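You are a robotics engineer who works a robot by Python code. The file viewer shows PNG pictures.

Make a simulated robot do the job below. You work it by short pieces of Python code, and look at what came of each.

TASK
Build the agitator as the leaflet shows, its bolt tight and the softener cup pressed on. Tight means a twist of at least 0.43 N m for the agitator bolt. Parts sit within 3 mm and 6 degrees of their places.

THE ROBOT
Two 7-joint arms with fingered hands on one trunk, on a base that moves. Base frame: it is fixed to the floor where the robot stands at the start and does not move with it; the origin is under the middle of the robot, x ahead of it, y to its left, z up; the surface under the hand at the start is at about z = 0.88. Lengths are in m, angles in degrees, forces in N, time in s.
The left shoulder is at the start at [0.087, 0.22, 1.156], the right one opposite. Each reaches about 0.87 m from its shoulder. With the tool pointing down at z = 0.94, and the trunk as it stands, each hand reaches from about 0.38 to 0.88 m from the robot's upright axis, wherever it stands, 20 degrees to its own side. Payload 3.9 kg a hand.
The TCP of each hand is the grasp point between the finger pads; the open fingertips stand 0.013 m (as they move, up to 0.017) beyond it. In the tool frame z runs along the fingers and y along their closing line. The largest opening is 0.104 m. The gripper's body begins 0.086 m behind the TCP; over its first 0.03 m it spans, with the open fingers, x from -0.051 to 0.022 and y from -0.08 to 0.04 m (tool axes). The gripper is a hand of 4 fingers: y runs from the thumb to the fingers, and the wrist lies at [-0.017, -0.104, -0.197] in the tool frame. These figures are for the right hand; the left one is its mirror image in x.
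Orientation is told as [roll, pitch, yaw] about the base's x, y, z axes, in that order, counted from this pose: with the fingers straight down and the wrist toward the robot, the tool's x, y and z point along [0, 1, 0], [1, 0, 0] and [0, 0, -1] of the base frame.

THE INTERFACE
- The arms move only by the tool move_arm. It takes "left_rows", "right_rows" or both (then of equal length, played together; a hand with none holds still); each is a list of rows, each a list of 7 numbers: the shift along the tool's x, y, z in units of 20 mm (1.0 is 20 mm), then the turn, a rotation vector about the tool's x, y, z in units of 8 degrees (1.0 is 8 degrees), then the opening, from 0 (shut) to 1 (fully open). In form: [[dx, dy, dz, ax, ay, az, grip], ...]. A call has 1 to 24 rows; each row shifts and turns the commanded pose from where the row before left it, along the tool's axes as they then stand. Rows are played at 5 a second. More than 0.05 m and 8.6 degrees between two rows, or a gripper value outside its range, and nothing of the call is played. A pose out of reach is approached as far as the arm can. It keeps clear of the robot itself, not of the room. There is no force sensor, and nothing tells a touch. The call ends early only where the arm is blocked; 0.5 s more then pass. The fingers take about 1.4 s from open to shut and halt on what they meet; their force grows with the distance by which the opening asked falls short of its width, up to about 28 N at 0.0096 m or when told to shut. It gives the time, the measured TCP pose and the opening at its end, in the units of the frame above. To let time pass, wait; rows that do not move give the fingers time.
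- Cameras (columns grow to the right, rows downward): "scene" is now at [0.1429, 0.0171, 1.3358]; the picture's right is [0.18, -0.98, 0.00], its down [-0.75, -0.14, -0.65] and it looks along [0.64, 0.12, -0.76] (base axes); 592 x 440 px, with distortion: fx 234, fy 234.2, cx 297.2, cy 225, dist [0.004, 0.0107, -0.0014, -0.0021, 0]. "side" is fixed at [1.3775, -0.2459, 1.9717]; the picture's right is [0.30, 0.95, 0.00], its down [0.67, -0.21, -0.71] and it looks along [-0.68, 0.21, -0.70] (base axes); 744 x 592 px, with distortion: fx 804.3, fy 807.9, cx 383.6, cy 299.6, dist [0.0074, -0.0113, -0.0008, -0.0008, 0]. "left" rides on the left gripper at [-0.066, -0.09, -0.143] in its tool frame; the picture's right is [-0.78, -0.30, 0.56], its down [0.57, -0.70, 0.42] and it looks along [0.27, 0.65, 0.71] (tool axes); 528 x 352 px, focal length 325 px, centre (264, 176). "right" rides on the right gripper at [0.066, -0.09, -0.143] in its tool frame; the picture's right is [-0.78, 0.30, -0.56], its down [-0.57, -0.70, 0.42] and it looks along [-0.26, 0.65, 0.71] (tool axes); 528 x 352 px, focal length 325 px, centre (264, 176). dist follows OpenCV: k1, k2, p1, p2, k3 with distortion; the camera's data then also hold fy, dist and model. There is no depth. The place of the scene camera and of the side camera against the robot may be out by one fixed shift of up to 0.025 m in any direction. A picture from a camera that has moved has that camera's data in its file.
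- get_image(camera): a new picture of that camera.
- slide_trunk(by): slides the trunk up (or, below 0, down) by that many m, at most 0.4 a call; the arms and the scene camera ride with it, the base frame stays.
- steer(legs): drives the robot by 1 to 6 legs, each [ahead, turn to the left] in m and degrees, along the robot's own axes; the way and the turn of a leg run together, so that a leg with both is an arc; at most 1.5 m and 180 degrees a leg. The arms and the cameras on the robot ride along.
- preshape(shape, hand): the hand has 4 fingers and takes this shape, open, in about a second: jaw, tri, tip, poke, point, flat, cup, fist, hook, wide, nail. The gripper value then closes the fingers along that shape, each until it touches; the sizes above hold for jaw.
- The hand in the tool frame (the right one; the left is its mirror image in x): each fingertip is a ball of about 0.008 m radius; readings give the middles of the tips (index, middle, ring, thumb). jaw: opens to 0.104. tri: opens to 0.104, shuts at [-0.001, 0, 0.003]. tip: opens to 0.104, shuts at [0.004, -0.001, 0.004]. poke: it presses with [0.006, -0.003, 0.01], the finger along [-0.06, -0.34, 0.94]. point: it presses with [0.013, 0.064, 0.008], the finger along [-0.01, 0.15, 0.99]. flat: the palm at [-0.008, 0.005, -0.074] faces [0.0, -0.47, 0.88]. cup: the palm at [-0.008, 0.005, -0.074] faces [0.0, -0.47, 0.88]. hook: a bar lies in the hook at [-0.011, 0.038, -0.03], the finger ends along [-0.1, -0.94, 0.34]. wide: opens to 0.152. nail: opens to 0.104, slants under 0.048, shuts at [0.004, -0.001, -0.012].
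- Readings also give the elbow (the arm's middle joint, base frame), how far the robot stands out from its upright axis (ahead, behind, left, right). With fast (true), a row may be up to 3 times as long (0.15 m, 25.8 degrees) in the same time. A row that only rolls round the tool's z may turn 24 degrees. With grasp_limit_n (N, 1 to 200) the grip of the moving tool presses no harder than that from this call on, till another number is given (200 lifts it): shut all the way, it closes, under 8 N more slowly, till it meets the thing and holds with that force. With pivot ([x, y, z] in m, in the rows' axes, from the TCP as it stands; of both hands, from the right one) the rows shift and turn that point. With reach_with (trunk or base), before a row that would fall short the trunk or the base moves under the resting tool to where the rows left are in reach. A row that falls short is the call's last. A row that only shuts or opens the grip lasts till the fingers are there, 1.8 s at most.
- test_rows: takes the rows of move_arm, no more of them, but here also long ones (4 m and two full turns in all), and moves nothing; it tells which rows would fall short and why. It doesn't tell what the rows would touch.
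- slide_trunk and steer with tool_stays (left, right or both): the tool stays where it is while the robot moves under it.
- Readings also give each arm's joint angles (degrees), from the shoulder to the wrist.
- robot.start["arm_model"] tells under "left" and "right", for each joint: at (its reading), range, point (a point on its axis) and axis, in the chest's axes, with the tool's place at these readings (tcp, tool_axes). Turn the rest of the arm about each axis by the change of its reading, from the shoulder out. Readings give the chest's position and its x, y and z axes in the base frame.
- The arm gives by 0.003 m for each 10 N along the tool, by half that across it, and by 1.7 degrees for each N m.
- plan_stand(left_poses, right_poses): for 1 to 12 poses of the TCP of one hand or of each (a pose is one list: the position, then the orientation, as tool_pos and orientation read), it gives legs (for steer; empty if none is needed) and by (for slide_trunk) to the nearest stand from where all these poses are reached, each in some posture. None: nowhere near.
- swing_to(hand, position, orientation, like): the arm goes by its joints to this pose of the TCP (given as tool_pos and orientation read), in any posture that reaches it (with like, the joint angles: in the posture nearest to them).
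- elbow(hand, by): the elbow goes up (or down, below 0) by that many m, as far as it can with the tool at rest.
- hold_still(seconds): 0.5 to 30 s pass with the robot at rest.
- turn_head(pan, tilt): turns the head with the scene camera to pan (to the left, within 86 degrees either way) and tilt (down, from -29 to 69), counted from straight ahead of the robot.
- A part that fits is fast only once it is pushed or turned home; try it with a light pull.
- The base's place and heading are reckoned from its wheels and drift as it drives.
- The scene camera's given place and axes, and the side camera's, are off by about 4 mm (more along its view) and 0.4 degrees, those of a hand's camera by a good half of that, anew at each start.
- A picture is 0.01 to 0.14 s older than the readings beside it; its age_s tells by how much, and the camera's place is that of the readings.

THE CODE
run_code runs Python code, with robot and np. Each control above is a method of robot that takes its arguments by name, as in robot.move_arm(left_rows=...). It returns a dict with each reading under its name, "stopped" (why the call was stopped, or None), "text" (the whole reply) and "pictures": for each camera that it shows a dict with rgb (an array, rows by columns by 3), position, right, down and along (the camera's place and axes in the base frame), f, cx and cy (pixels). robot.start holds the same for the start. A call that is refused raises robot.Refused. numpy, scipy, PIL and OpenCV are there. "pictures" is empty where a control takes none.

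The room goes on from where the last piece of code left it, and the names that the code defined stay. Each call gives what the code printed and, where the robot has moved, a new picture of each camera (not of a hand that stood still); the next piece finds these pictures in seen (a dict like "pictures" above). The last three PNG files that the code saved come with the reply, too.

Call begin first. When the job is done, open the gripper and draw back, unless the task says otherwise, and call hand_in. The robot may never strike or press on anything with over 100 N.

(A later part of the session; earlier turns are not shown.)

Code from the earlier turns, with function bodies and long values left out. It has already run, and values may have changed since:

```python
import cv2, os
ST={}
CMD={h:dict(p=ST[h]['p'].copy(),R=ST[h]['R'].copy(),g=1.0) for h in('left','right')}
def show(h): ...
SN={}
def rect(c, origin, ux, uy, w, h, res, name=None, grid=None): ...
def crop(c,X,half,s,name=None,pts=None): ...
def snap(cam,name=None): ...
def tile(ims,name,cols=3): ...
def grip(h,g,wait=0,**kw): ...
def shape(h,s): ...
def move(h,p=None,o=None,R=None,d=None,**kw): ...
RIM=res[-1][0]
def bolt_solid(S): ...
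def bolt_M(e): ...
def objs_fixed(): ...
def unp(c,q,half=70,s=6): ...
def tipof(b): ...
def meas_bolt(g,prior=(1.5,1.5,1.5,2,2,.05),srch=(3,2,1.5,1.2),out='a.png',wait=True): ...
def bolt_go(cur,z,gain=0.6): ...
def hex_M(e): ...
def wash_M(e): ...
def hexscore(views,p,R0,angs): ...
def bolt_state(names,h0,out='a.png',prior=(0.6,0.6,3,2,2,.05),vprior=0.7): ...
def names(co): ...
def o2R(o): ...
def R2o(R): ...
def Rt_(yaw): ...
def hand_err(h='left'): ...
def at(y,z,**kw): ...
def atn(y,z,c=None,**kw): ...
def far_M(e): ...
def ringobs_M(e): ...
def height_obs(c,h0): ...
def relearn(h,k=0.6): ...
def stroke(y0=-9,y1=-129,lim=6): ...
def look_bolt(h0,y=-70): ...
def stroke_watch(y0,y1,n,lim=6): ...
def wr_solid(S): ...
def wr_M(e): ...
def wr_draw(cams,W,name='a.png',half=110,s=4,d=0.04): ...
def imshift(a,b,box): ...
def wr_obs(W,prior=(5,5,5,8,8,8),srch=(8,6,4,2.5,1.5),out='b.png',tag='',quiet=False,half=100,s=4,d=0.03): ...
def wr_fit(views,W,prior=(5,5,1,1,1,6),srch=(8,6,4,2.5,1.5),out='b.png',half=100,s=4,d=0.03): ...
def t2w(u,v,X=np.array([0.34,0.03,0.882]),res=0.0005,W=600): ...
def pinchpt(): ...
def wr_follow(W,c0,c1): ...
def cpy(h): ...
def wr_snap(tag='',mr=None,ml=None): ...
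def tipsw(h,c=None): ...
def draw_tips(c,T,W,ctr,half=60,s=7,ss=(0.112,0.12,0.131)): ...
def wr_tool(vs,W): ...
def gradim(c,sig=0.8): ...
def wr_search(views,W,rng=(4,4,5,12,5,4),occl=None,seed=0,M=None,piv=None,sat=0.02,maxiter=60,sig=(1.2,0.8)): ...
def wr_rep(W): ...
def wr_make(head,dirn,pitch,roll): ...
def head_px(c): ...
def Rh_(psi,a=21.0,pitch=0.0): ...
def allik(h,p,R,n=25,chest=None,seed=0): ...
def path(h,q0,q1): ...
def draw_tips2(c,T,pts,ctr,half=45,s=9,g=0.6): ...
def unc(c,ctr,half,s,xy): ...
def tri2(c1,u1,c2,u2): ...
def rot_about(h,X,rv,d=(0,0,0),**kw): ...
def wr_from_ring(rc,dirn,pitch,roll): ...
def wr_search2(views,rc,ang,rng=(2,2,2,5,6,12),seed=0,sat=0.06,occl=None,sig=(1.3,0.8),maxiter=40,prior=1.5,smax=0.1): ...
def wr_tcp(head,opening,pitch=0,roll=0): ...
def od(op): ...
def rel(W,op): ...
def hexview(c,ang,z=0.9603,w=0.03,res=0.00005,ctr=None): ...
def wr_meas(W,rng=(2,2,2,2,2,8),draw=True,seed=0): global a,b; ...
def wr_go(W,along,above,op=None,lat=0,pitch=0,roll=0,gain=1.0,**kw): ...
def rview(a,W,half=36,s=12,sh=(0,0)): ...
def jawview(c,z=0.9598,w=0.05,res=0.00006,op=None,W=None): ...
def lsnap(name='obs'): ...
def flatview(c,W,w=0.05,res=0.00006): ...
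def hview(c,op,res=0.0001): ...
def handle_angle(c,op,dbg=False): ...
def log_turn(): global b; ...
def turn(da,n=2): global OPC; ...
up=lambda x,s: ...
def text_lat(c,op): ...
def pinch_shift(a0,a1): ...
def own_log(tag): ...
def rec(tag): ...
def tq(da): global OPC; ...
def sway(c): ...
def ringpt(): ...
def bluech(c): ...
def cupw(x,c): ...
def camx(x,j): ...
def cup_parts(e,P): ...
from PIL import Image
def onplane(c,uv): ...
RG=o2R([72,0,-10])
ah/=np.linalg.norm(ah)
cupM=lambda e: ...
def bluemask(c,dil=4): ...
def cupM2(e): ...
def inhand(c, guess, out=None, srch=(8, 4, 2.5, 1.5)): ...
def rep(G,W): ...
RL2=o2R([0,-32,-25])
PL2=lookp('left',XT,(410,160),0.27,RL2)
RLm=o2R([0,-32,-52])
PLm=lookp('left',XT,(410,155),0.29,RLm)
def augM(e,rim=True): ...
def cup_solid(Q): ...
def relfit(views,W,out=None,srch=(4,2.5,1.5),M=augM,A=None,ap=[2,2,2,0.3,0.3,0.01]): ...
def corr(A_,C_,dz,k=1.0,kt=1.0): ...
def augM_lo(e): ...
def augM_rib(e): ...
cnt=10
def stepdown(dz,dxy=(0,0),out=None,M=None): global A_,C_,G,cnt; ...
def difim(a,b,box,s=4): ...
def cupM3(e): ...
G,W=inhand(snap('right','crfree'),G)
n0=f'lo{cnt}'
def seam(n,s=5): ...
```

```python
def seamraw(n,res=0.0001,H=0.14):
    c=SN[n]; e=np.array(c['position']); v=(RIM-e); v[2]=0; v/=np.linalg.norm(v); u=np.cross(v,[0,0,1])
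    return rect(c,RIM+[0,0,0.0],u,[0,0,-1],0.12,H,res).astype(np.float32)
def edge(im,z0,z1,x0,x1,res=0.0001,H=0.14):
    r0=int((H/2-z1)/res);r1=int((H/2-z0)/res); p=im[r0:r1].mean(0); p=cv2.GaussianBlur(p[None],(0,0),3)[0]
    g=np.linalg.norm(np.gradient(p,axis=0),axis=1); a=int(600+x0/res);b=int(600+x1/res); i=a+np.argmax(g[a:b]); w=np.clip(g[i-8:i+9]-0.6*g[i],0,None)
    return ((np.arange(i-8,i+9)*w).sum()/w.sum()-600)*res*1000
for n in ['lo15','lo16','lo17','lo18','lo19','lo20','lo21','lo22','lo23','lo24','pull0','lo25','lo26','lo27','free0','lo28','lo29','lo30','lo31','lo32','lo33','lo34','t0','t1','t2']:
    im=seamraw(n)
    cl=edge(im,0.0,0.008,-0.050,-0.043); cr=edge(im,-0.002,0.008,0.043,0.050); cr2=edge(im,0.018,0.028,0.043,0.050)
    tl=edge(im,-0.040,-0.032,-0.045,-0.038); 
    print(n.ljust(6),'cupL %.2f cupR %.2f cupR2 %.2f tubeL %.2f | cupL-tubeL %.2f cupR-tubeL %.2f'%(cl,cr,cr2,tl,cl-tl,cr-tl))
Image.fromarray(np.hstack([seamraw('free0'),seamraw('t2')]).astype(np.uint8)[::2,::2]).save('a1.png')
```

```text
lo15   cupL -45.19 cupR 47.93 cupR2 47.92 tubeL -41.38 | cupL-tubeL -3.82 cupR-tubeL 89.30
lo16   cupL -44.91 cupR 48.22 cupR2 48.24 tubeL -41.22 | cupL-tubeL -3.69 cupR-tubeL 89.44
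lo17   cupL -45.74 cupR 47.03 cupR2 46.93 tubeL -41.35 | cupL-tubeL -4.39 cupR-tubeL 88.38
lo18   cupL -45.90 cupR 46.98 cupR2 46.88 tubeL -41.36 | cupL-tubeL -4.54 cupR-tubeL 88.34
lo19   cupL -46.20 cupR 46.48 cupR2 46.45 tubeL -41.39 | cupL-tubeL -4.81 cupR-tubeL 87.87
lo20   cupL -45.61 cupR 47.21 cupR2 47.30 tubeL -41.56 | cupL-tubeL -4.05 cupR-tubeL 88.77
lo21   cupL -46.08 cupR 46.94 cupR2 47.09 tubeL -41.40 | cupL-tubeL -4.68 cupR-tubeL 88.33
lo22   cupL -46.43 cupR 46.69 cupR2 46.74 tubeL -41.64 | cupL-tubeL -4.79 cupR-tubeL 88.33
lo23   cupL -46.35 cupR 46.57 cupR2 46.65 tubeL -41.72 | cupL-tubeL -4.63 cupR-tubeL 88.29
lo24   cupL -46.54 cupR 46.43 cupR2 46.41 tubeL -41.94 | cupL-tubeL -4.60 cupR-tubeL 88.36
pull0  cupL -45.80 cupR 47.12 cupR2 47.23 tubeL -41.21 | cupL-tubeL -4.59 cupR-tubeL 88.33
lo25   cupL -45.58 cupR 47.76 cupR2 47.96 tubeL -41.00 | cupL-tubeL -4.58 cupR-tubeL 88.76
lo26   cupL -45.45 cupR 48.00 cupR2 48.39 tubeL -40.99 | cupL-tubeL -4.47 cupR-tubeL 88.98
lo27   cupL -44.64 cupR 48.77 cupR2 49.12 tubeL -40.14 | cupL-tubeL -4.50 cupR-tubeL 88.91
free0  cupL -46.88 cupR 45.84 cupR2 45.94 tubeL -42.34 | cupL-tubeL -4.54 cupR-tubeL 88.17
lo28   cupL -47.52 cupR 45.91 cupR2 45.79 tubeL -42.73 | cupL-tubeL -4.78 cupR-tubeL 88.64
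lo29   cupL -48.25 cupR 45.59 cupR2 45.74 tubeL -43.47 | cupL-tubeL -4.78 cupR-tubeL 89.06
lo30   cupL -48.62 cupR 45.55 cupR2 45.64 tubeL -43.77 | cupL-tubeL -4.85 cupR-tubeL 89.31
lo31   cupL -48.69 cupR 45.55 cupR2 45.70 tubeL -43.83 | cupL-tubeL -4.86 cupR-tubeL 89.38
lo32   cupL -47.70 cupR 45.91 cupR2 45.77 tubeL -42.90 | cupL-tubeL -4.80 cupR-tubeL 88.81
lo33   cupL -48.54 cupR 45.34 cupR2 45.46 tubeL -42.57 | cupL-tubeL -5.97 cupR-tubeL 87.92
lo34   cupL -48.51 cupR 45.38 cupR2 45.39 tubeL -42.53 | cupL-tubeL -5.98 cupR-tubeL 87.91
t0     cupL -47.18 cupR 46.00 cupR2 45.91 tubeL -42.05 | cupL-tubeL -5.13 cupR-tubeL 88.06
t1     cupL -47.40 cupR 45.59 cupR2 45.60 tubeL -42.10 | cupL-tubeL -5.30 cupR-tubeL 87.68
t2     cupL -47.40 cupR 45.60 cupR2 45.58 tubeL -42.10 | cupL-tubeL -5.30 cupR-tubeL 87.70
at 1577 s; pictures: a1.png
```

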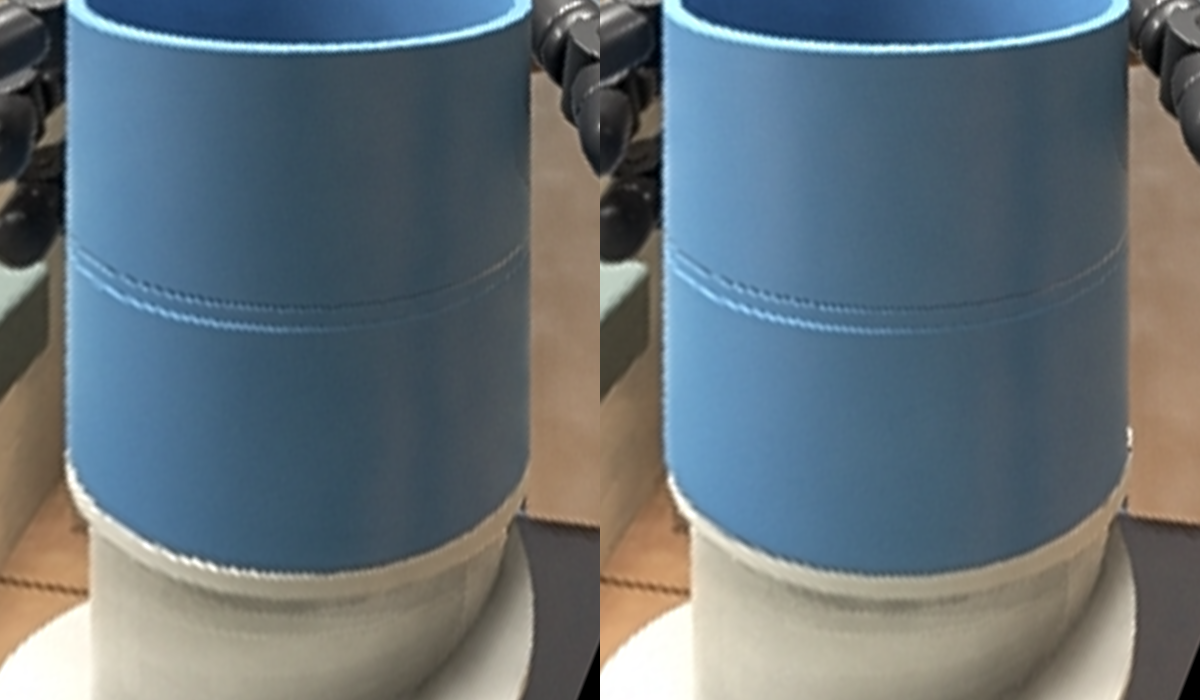

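```python
def offs(n):
    im=seamraw(n); cl=edge(im,0.0,0.008,-0.050,-0.043); tl=edge(im,-0.040,-0.032,-0.045,-0.038)
    print(n.ljust(6),'tubeL %.2f  cup-tube %.2f'%(tl,cl-tl),'lag',((ST['right']['p']-CMD['right']['p'])*1000).round(1)); return tl,cl-tl
k_=0
def ls():
    global k_
    k_+=1; robot.hold_still(seconds=0.5); snap('left',f'u{k_}'); return offs(f'u{k_}')
G,W=inhand(snap('right','crt'),(G[0]+[-0.002,0.001,0.001],G[1]));rep(G,W)
move('right',d=[0,0,-0.003],n=3,learn=False); ls()
grip('right',0.45,3,grasp_limit_n=6); ls(); print(ST['right']['tips'].round(4).tolist())
grip('right',0.3,2,grasp_limit_n=18); ls(); print(ST['right']['tips'].round(4).tolist())
G,W=inhand(snap('right','crt'),G);rep(G,W)
tile([seam(n) for n in ('u1','u2','u3')],'a1.png')
```

```text
hand: mid [-6.7 -1.1 -2.6] axis [ 0.9578 -0.0172 -0.2868] | world bottom [ 0.4056 -0.158   0.922 ] axis [-0.0031  0.0015  1.    ]
u1     tubeL -42.14  cup-tube -5.25 lag [0.1 0.2 0.6]
u2     tubeL -42.72  cup-tube -5.75 lag [-0.2  0.   0.8]
[[0.011, 0.0507, 0.0037], [-0.0116, 0.0524, 0.0043], [-0.0341, 0.0491, -0.0005], [0.0, -0.0556, 0.0033]]
u3     tubeL -42.75  cup-tube -5.78 lag [-0.3  0.   0.9]
[[0.011, 0.0507, 0.0037], [-0.0111, 0.0496, 0.0041], [-0.0338, 0.05, 0.0008], [0.0003, -0.0526, 0.002]]
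hand: mid [-4.1  0.3 -3.5] axis [ 0.9582 -0.0125 -0.286 ] | world bottom [ 0.4064 -0.1589  0.9215] axis [0.0034 0.0031 1.    ]
at 1581 s; pictures: scene, right, side, a1.png
```

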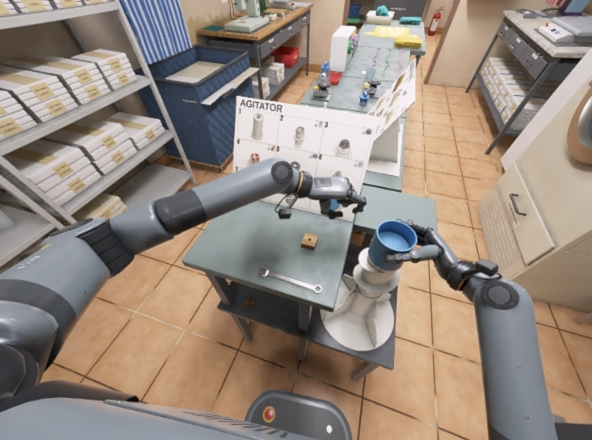

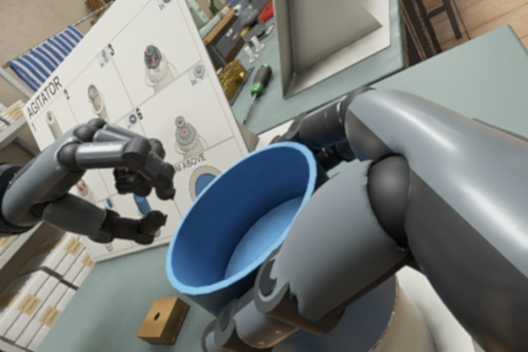

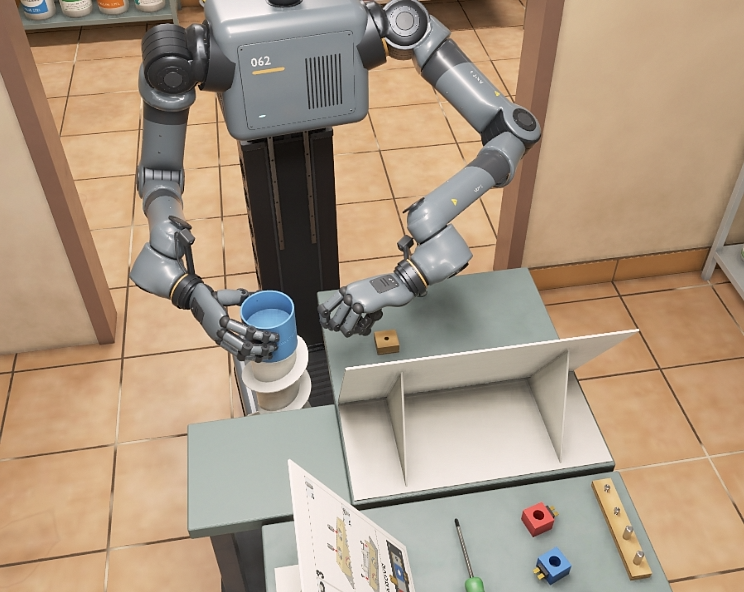

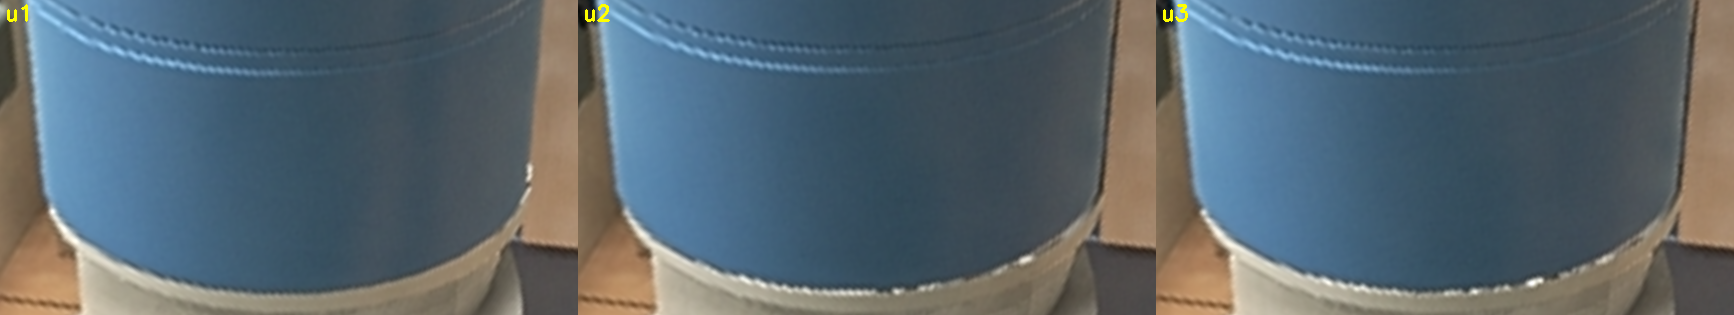

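```python
move('right',d=[-0.0016,0.0007,0],n=3,learn=False); tl,of=ls()
if of<-5.45:
    move('right',d=[-0.0007,0,0],n=2,learn=False); tl,of=ls()
for i in range(4):
    move('right',d=[0,0,-0.0015],n=3,learn=False); ls()
G,W=inhand(snap('right','crt'),G);rep(G,W)
tile([seam(f'u{i}') for i in range(k_-5,k_+1)],'a1.png')
```

```text
u4     tubeL -42.38  cup-tube -5.48 lag [-0.1 -1.4  0.8]
u5     tubeL -42.12  cup-tube -4.65 lag [ 0.  -1.5  0.1]
u6     tubeL -41.90  cup-tube -4.57 lag [-0.1 -1.9  0.9]
u7     tubeL -42.17  cup-tube -4.51 lag [ 0.  -1.9  2.1]
u8     tubeL -42.42  cup-tube -4.49 lag [ 0.1 -2.   3.4]
right p [ 0.4049 -0.1557  0.9816] o [ 73.5   0.4 -10.1] gap 0.0847 q [-14.0, 13.3, 3.1, 125.1, 67.4, -52.7, 31.0] elb [-0.0773, -0.2914, 0.9697] t 1588.9
   err mm [-0.1 -2.8  6.7] deg [-0.  -0.3 -0.1]
u9     tubeL -42.82  cup-tube -4.49 lag [-0.1 -2.8  6.7]
hand: mid [-3.   0.3 -3.6] axis [ 0.9588 -0.0099 -0.284 ] | world bottom [ 0.4047 -0.1577  0.9184] axis [-0.0023  0.004   1.    ]
at 1589 s; pictures: scene, side, a1.png
```

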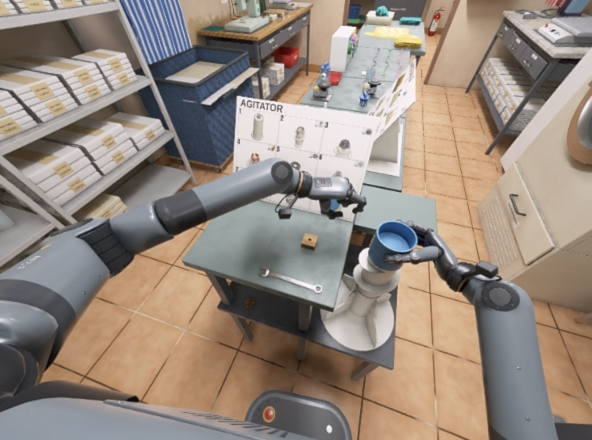

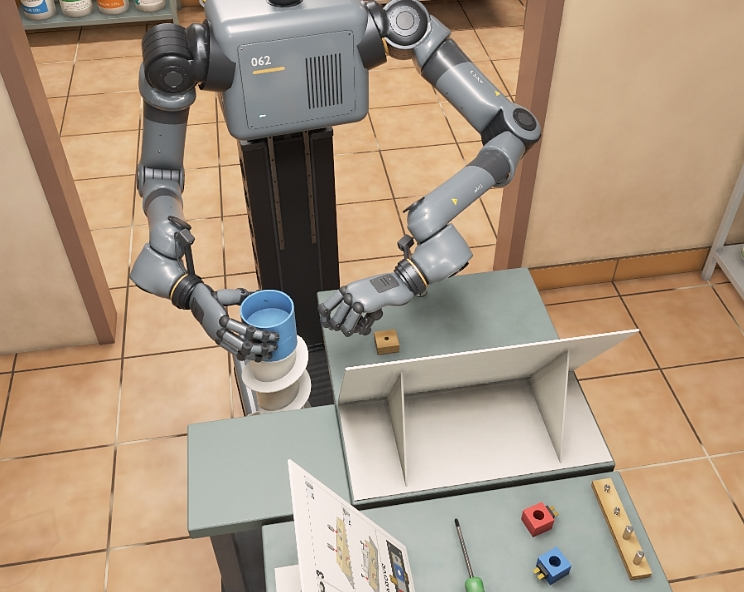

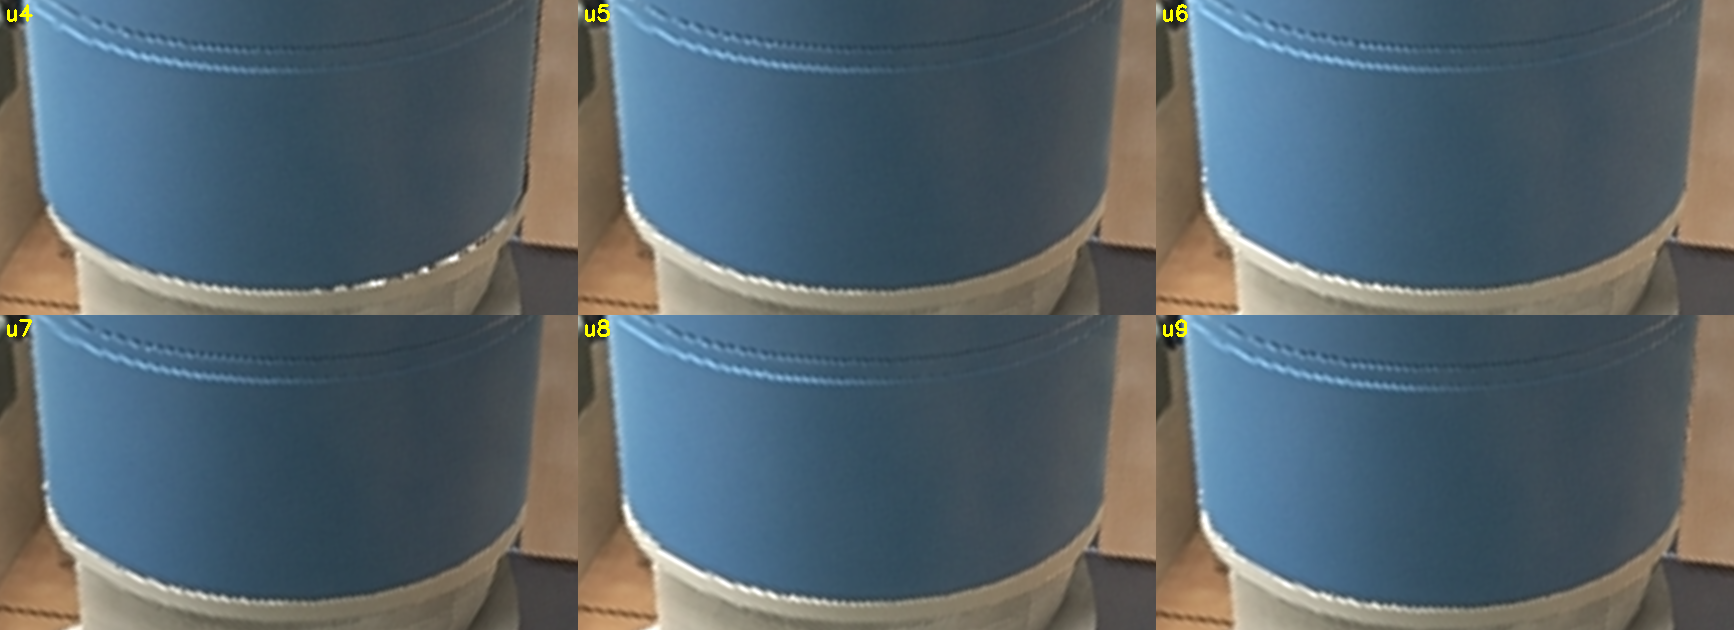

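```python
robot.hold_still(seconds=1.0)
move('right',d=[0,0,0.0042],n=5,learn=False); ls()
grip('right',0.78,3); ls()
move('right',d=[0.002,0,0.0012],n=2,learn=False); ls()
grip('right',0.45,3,grasp_limit_n=4); tl,of=ls(); print(ST['right']['tips'].round(4).tolist())
tile([seam(f'u{i}') for i in range(k_-3,k_+1)],'a1.png',cols=2)
```

```text
u10    tubeL -41.58  cup-tube -4.57 lag [-1.4 -2.4  3.3]
u11    tubeL -41.72  cup-tube -4.55 lag [-0.1 -3.6 -0.1]
u12    tubeL -41.70  cup-tube -4.56 lag [-0.4 -2.3 -0.2]
u13    tubeL -41.06  cup-tube -4.51 lag [-0.1 -2.7 -0.5]
[[0.0102, 0.0461, 0.0041], [-0.0112, 0.0474, 0.0041], [-0.0344, 0.047, 0.0001], [-0.0001, -0.0628, -0.0007]]
at 1599 s; pictures: scene, right, side, a1.png
```

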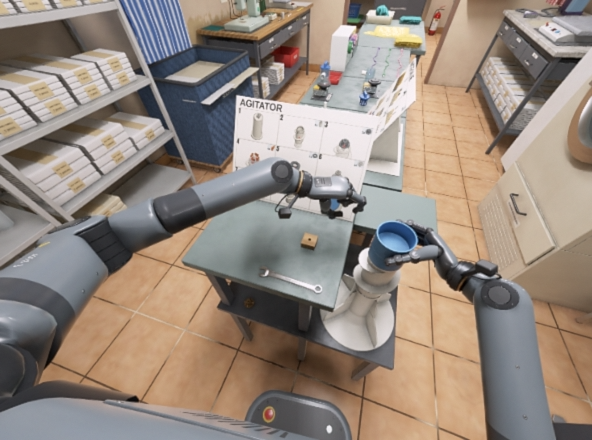

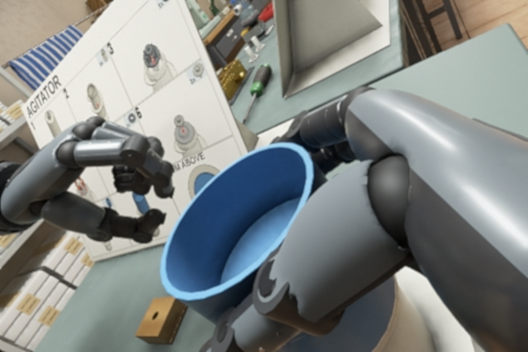

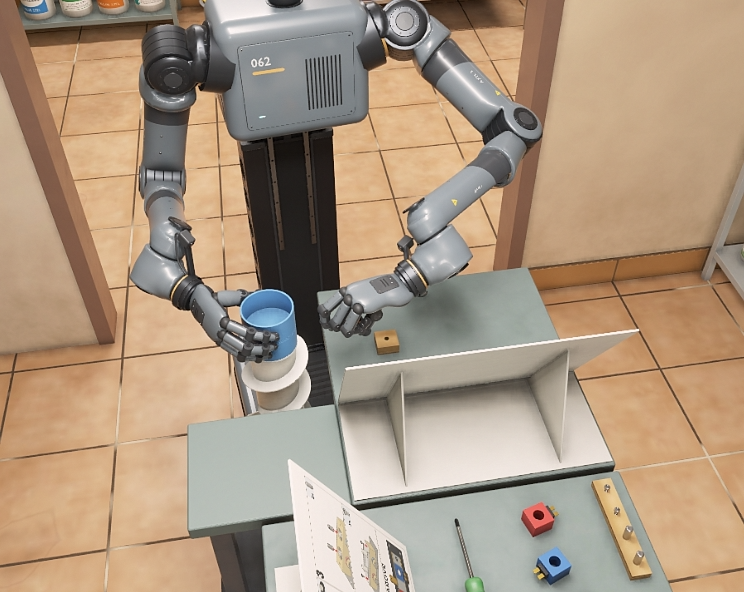

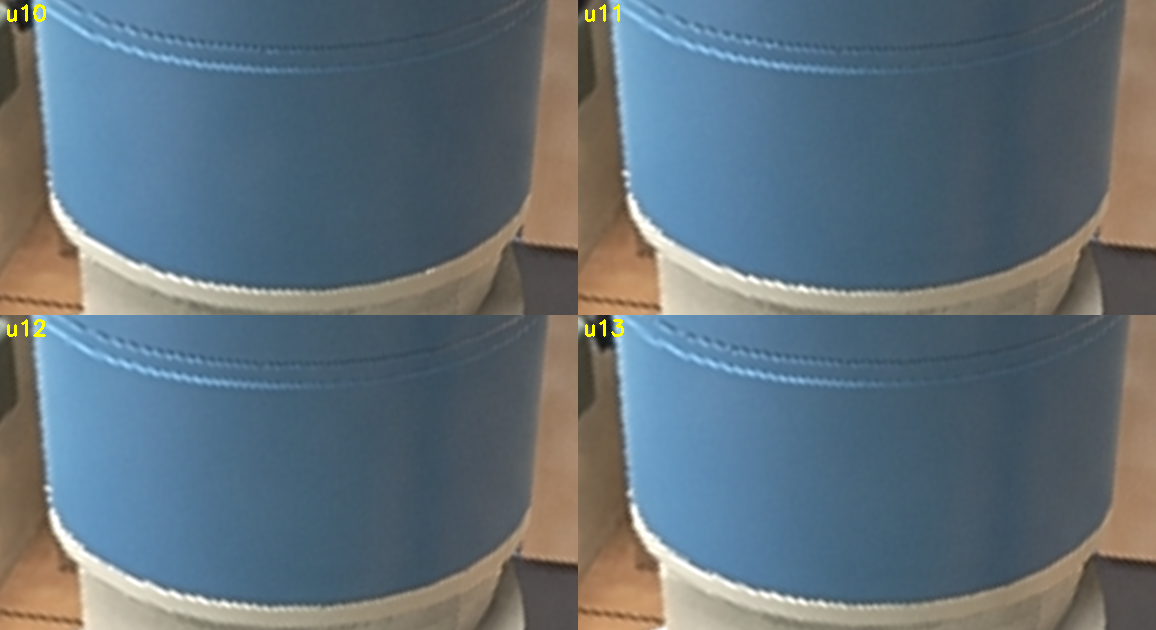

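```python
move('right',d=[0.001,0,0],n=2,learn=False); tl,of=ls()
if tl>-42.3: move('right',d=[0.001,0,0],n=2,learn=False); tl,of=ls()
if tl>-42.3: move('right',d=[0.0008,0,0],n=2,learn=False); tl,of=ls()
move('right',d=[-0.0012,0,0],n=2,learn=False); ls()
grip('right',0.85,3); ls()
tile([seam(f'u{i}') for i in range(k_-3,k_+1)],'a1.png',cols=2)
```

```text
u14    tubeL -40.79  cup-tube -4.63 lag [-0.1  0.3 -0.6]
u15    tubeL -41.70  cup-tube -4.80 lag [-0.6 -2.1 -1.2]
u16    tubeL -42.14  cup-tube -4.96 lag [-0.9 -2.5 -1.1]
u17    tubeL -42.07  cup-tube -4.87 lag [-0.2 -3.6  0.4]
u18    tubeL -41.05  cup-tube -4.54 lag [ 0.3 -2.6 -0.7]
at 1606 s; pictures: scene, right, side, a1.png
```

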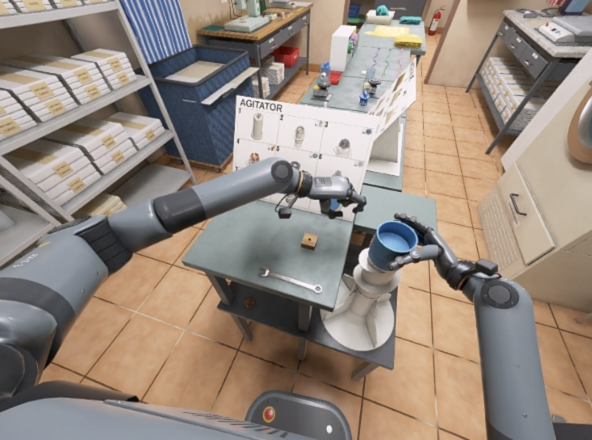

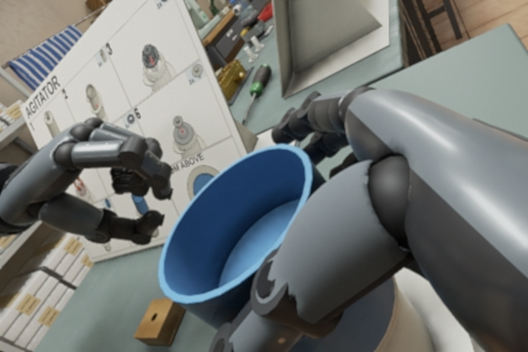

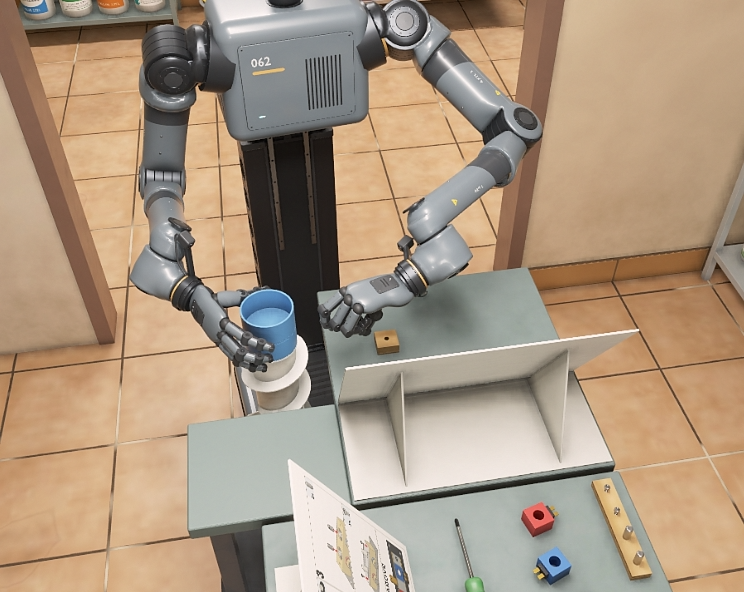

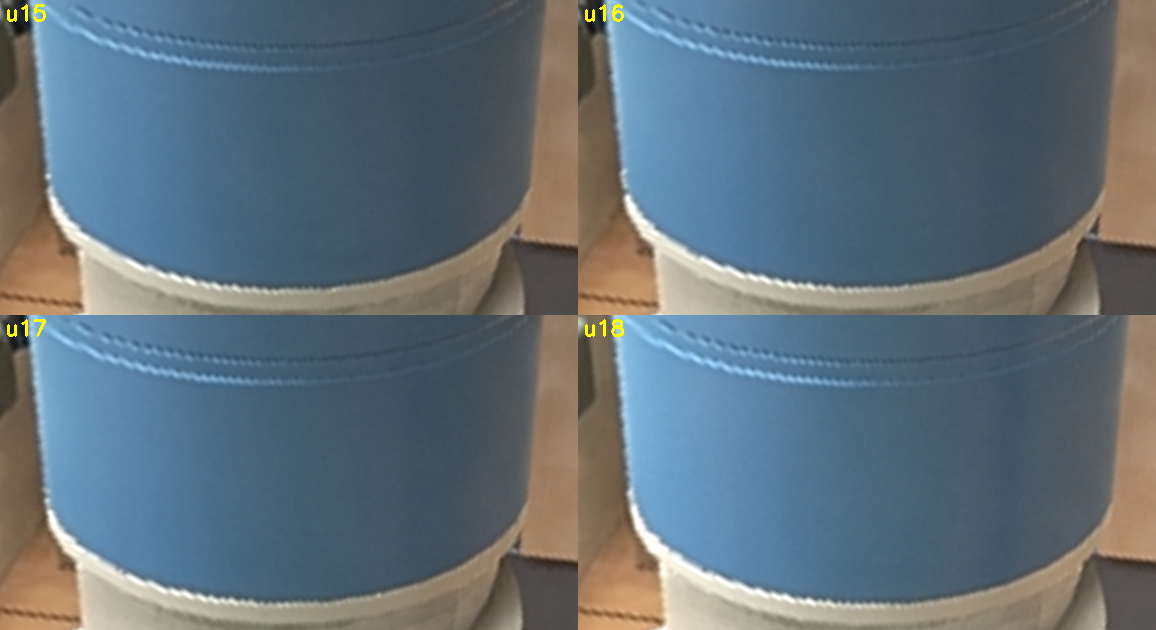

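```python
move('right',d=-ah*0.05+[0,0,0.004],step=0.01,learn=False)
move('right',d=-ah*0.08+[0.01,0,0.03],step=0.02,learn=False)
ls(); snap('left','fin1'); snap('right','finr')
move('left',PLm,R=RLm); move('left',PL2,R=RL2,step=0.015); robot.hold_still(seconds=0.5); snap('left','fin2')
def cupM3(e): return cupM2(e)
A_,C_=relfit(['fin1','fin2'],(RIM+[0,0,-0.0138],np.eye(3)),M=augM_rib,ap=[1,1,1,0.3,0.3,0.01],out='a1.png')
print('cup top z',C_[0][2]+0.0852)
def side2(n):
    c=SN[n]; e=np.array(c['position']); v=(RIM-e); v[2]=0; v/=np.linalg.norm(v); u=np.cross(v,[0,0,1])
    return rect(c,RIM+[0,0,-0.06],u,[0,0,-1],0.16,0.16,0.0002)
tile([side2('lo7'),side2('fin2')],'a2.png')
```

```text
u19    tubeL -41.03  cup-tube -4.57 lag [-1.7 -1.  -1.1]
['fin1', 'fin2'] aug [ 0.403  -0.1582  0.9384] [0.0016 0.0013 1.    ] | cup-aug mm [  0.13  -0.2  -14.2 ] cup axis [0.0006 0.0023 1.    ] shift [[0.3, 0.7, -0.0], [0.3, 1.0, -0.2]]
cup top z 1.009388597974361
at 1613 s; pictures: scene, right, left, side, a1.png, a2.png
```

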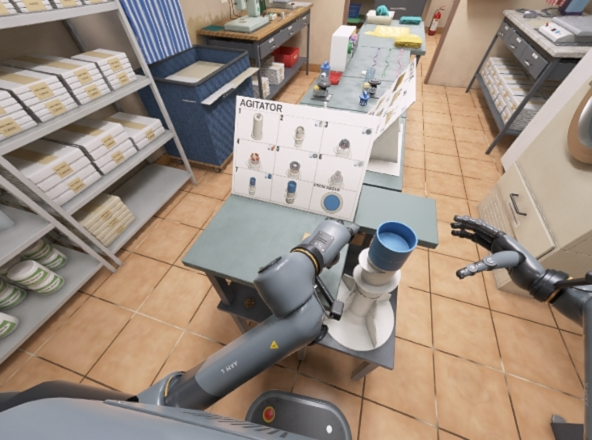

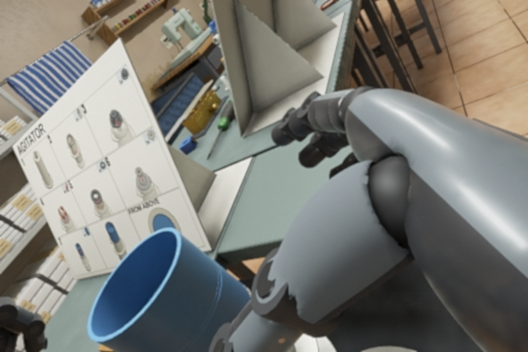

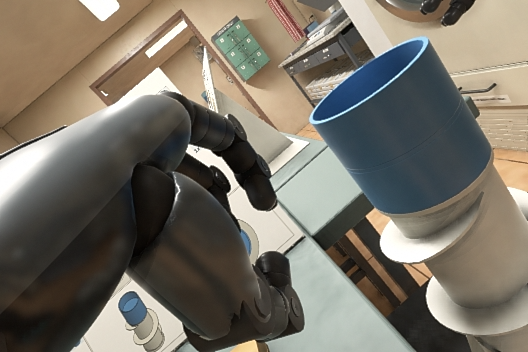

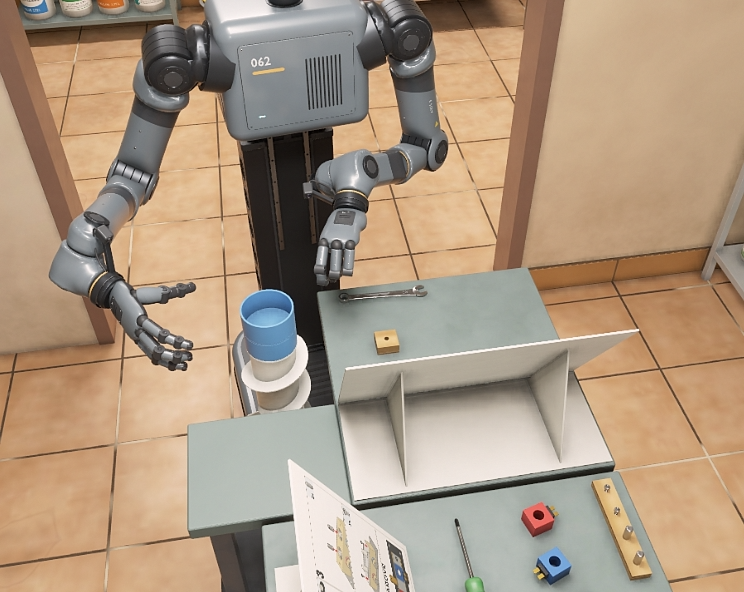

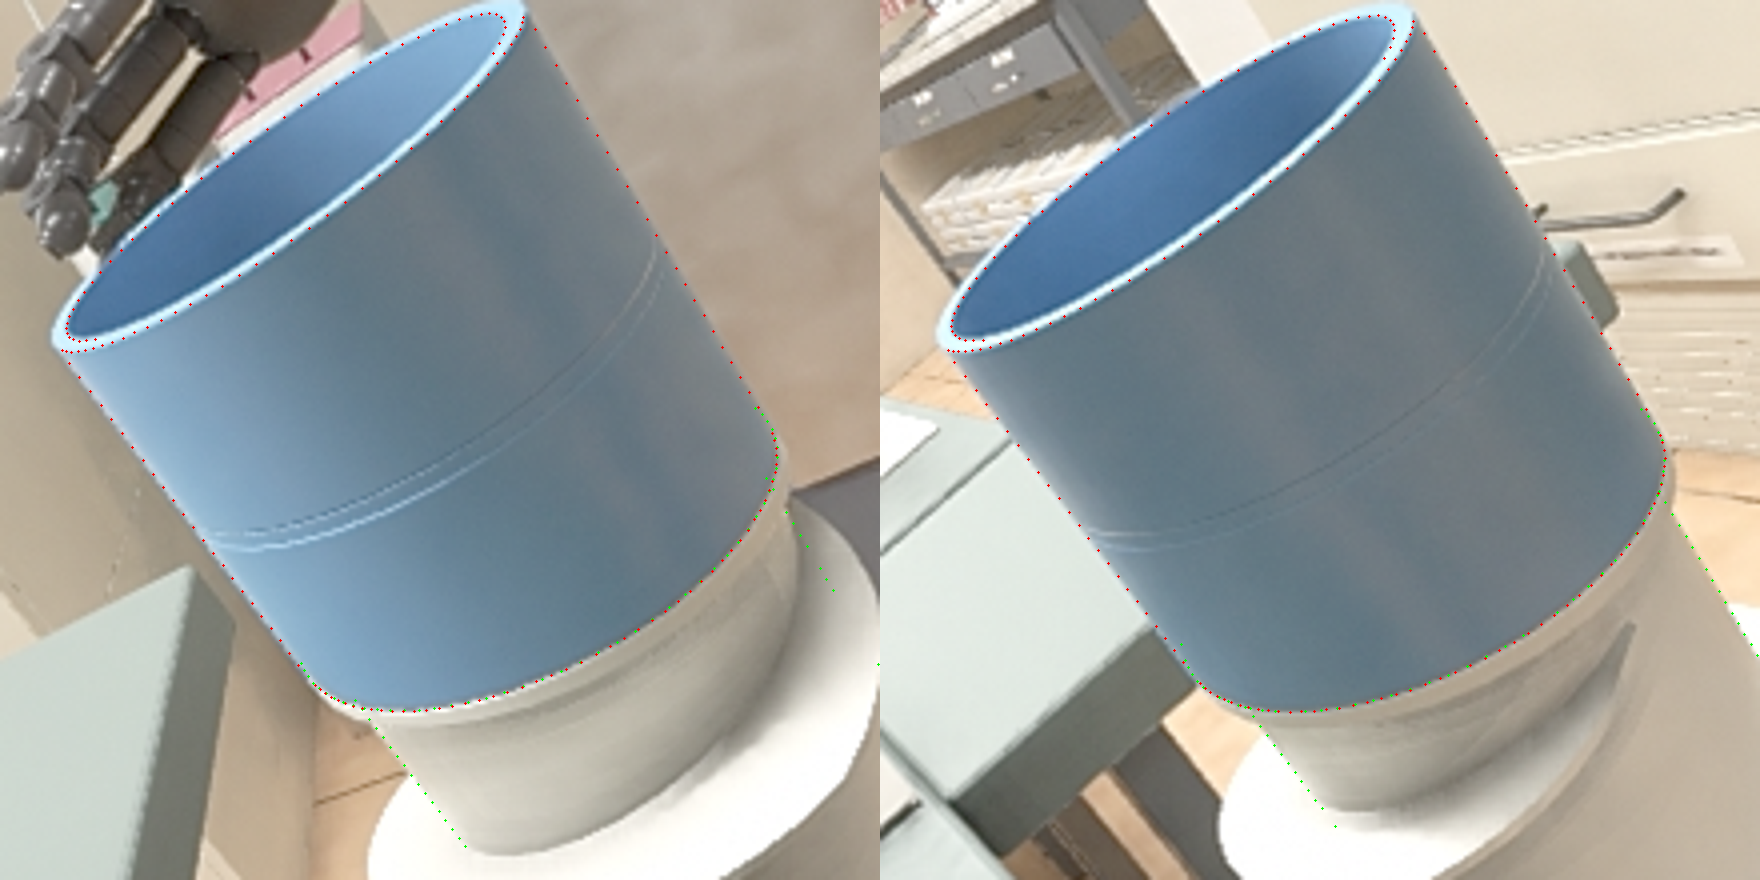

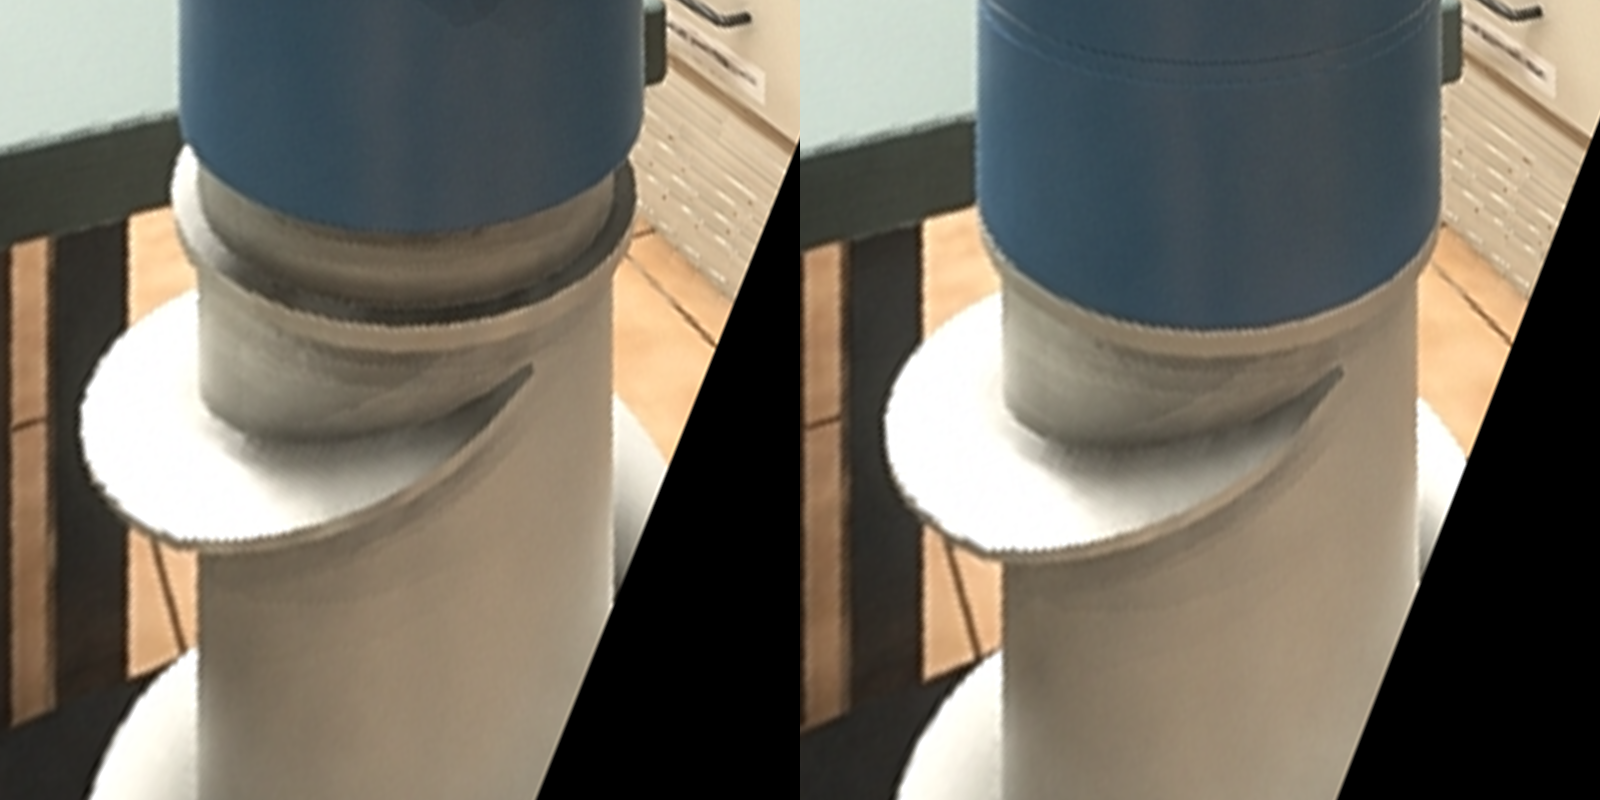

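```python
move('left',PLm+[0,0.06,0.05],R=RLm)
move('left',[0.42,0.24,1.09],o=[0,-20,-60])
shape('left','jaw')
move('right',d=[0.02,-0.05,0.08])
grip('right',1.0,1)
robot.hold_still(seconds=3)
c1=snap('scene','sc_z');c2=snap('side','sd_z')
a=crop(SN['sc_a'],(365,280),80,5);b=crop(c1,(365,280),80,5)
a2=crop(SN['sd_a'],(330,350),100,4);b2=crop(c2,(330,350),100,4)
tile([a,b,a2,b2],'a1.png',cols=2)
tile([difim('sc_a','sc_z',(200,180,450,390),4)],'a2.png')
show('left');show('right')
```

```text
left p [0.4189 0.2426 1.0902] o [ -0.2 -20.  -59.8] gap 0.0947 q [7.6, 81.6, -0.4, 119.9, 116.4, -50.3, -35.9] elb [0.0184, 0.5063, 1.211] t 1620.1
right p [ 0.4167 -0.3337  1.0921] o [ 73.3   0.8 -10. ] gap 0.1519 q [-4.2, 31.5, 30.1, 116.0, 92.5, -69.7, 34.6] elb [-0.0283, -0.3867, 1.0084] t 1620.1
at 1624 s; pictures: scene, right, left, side, a1.png, a2.png
```

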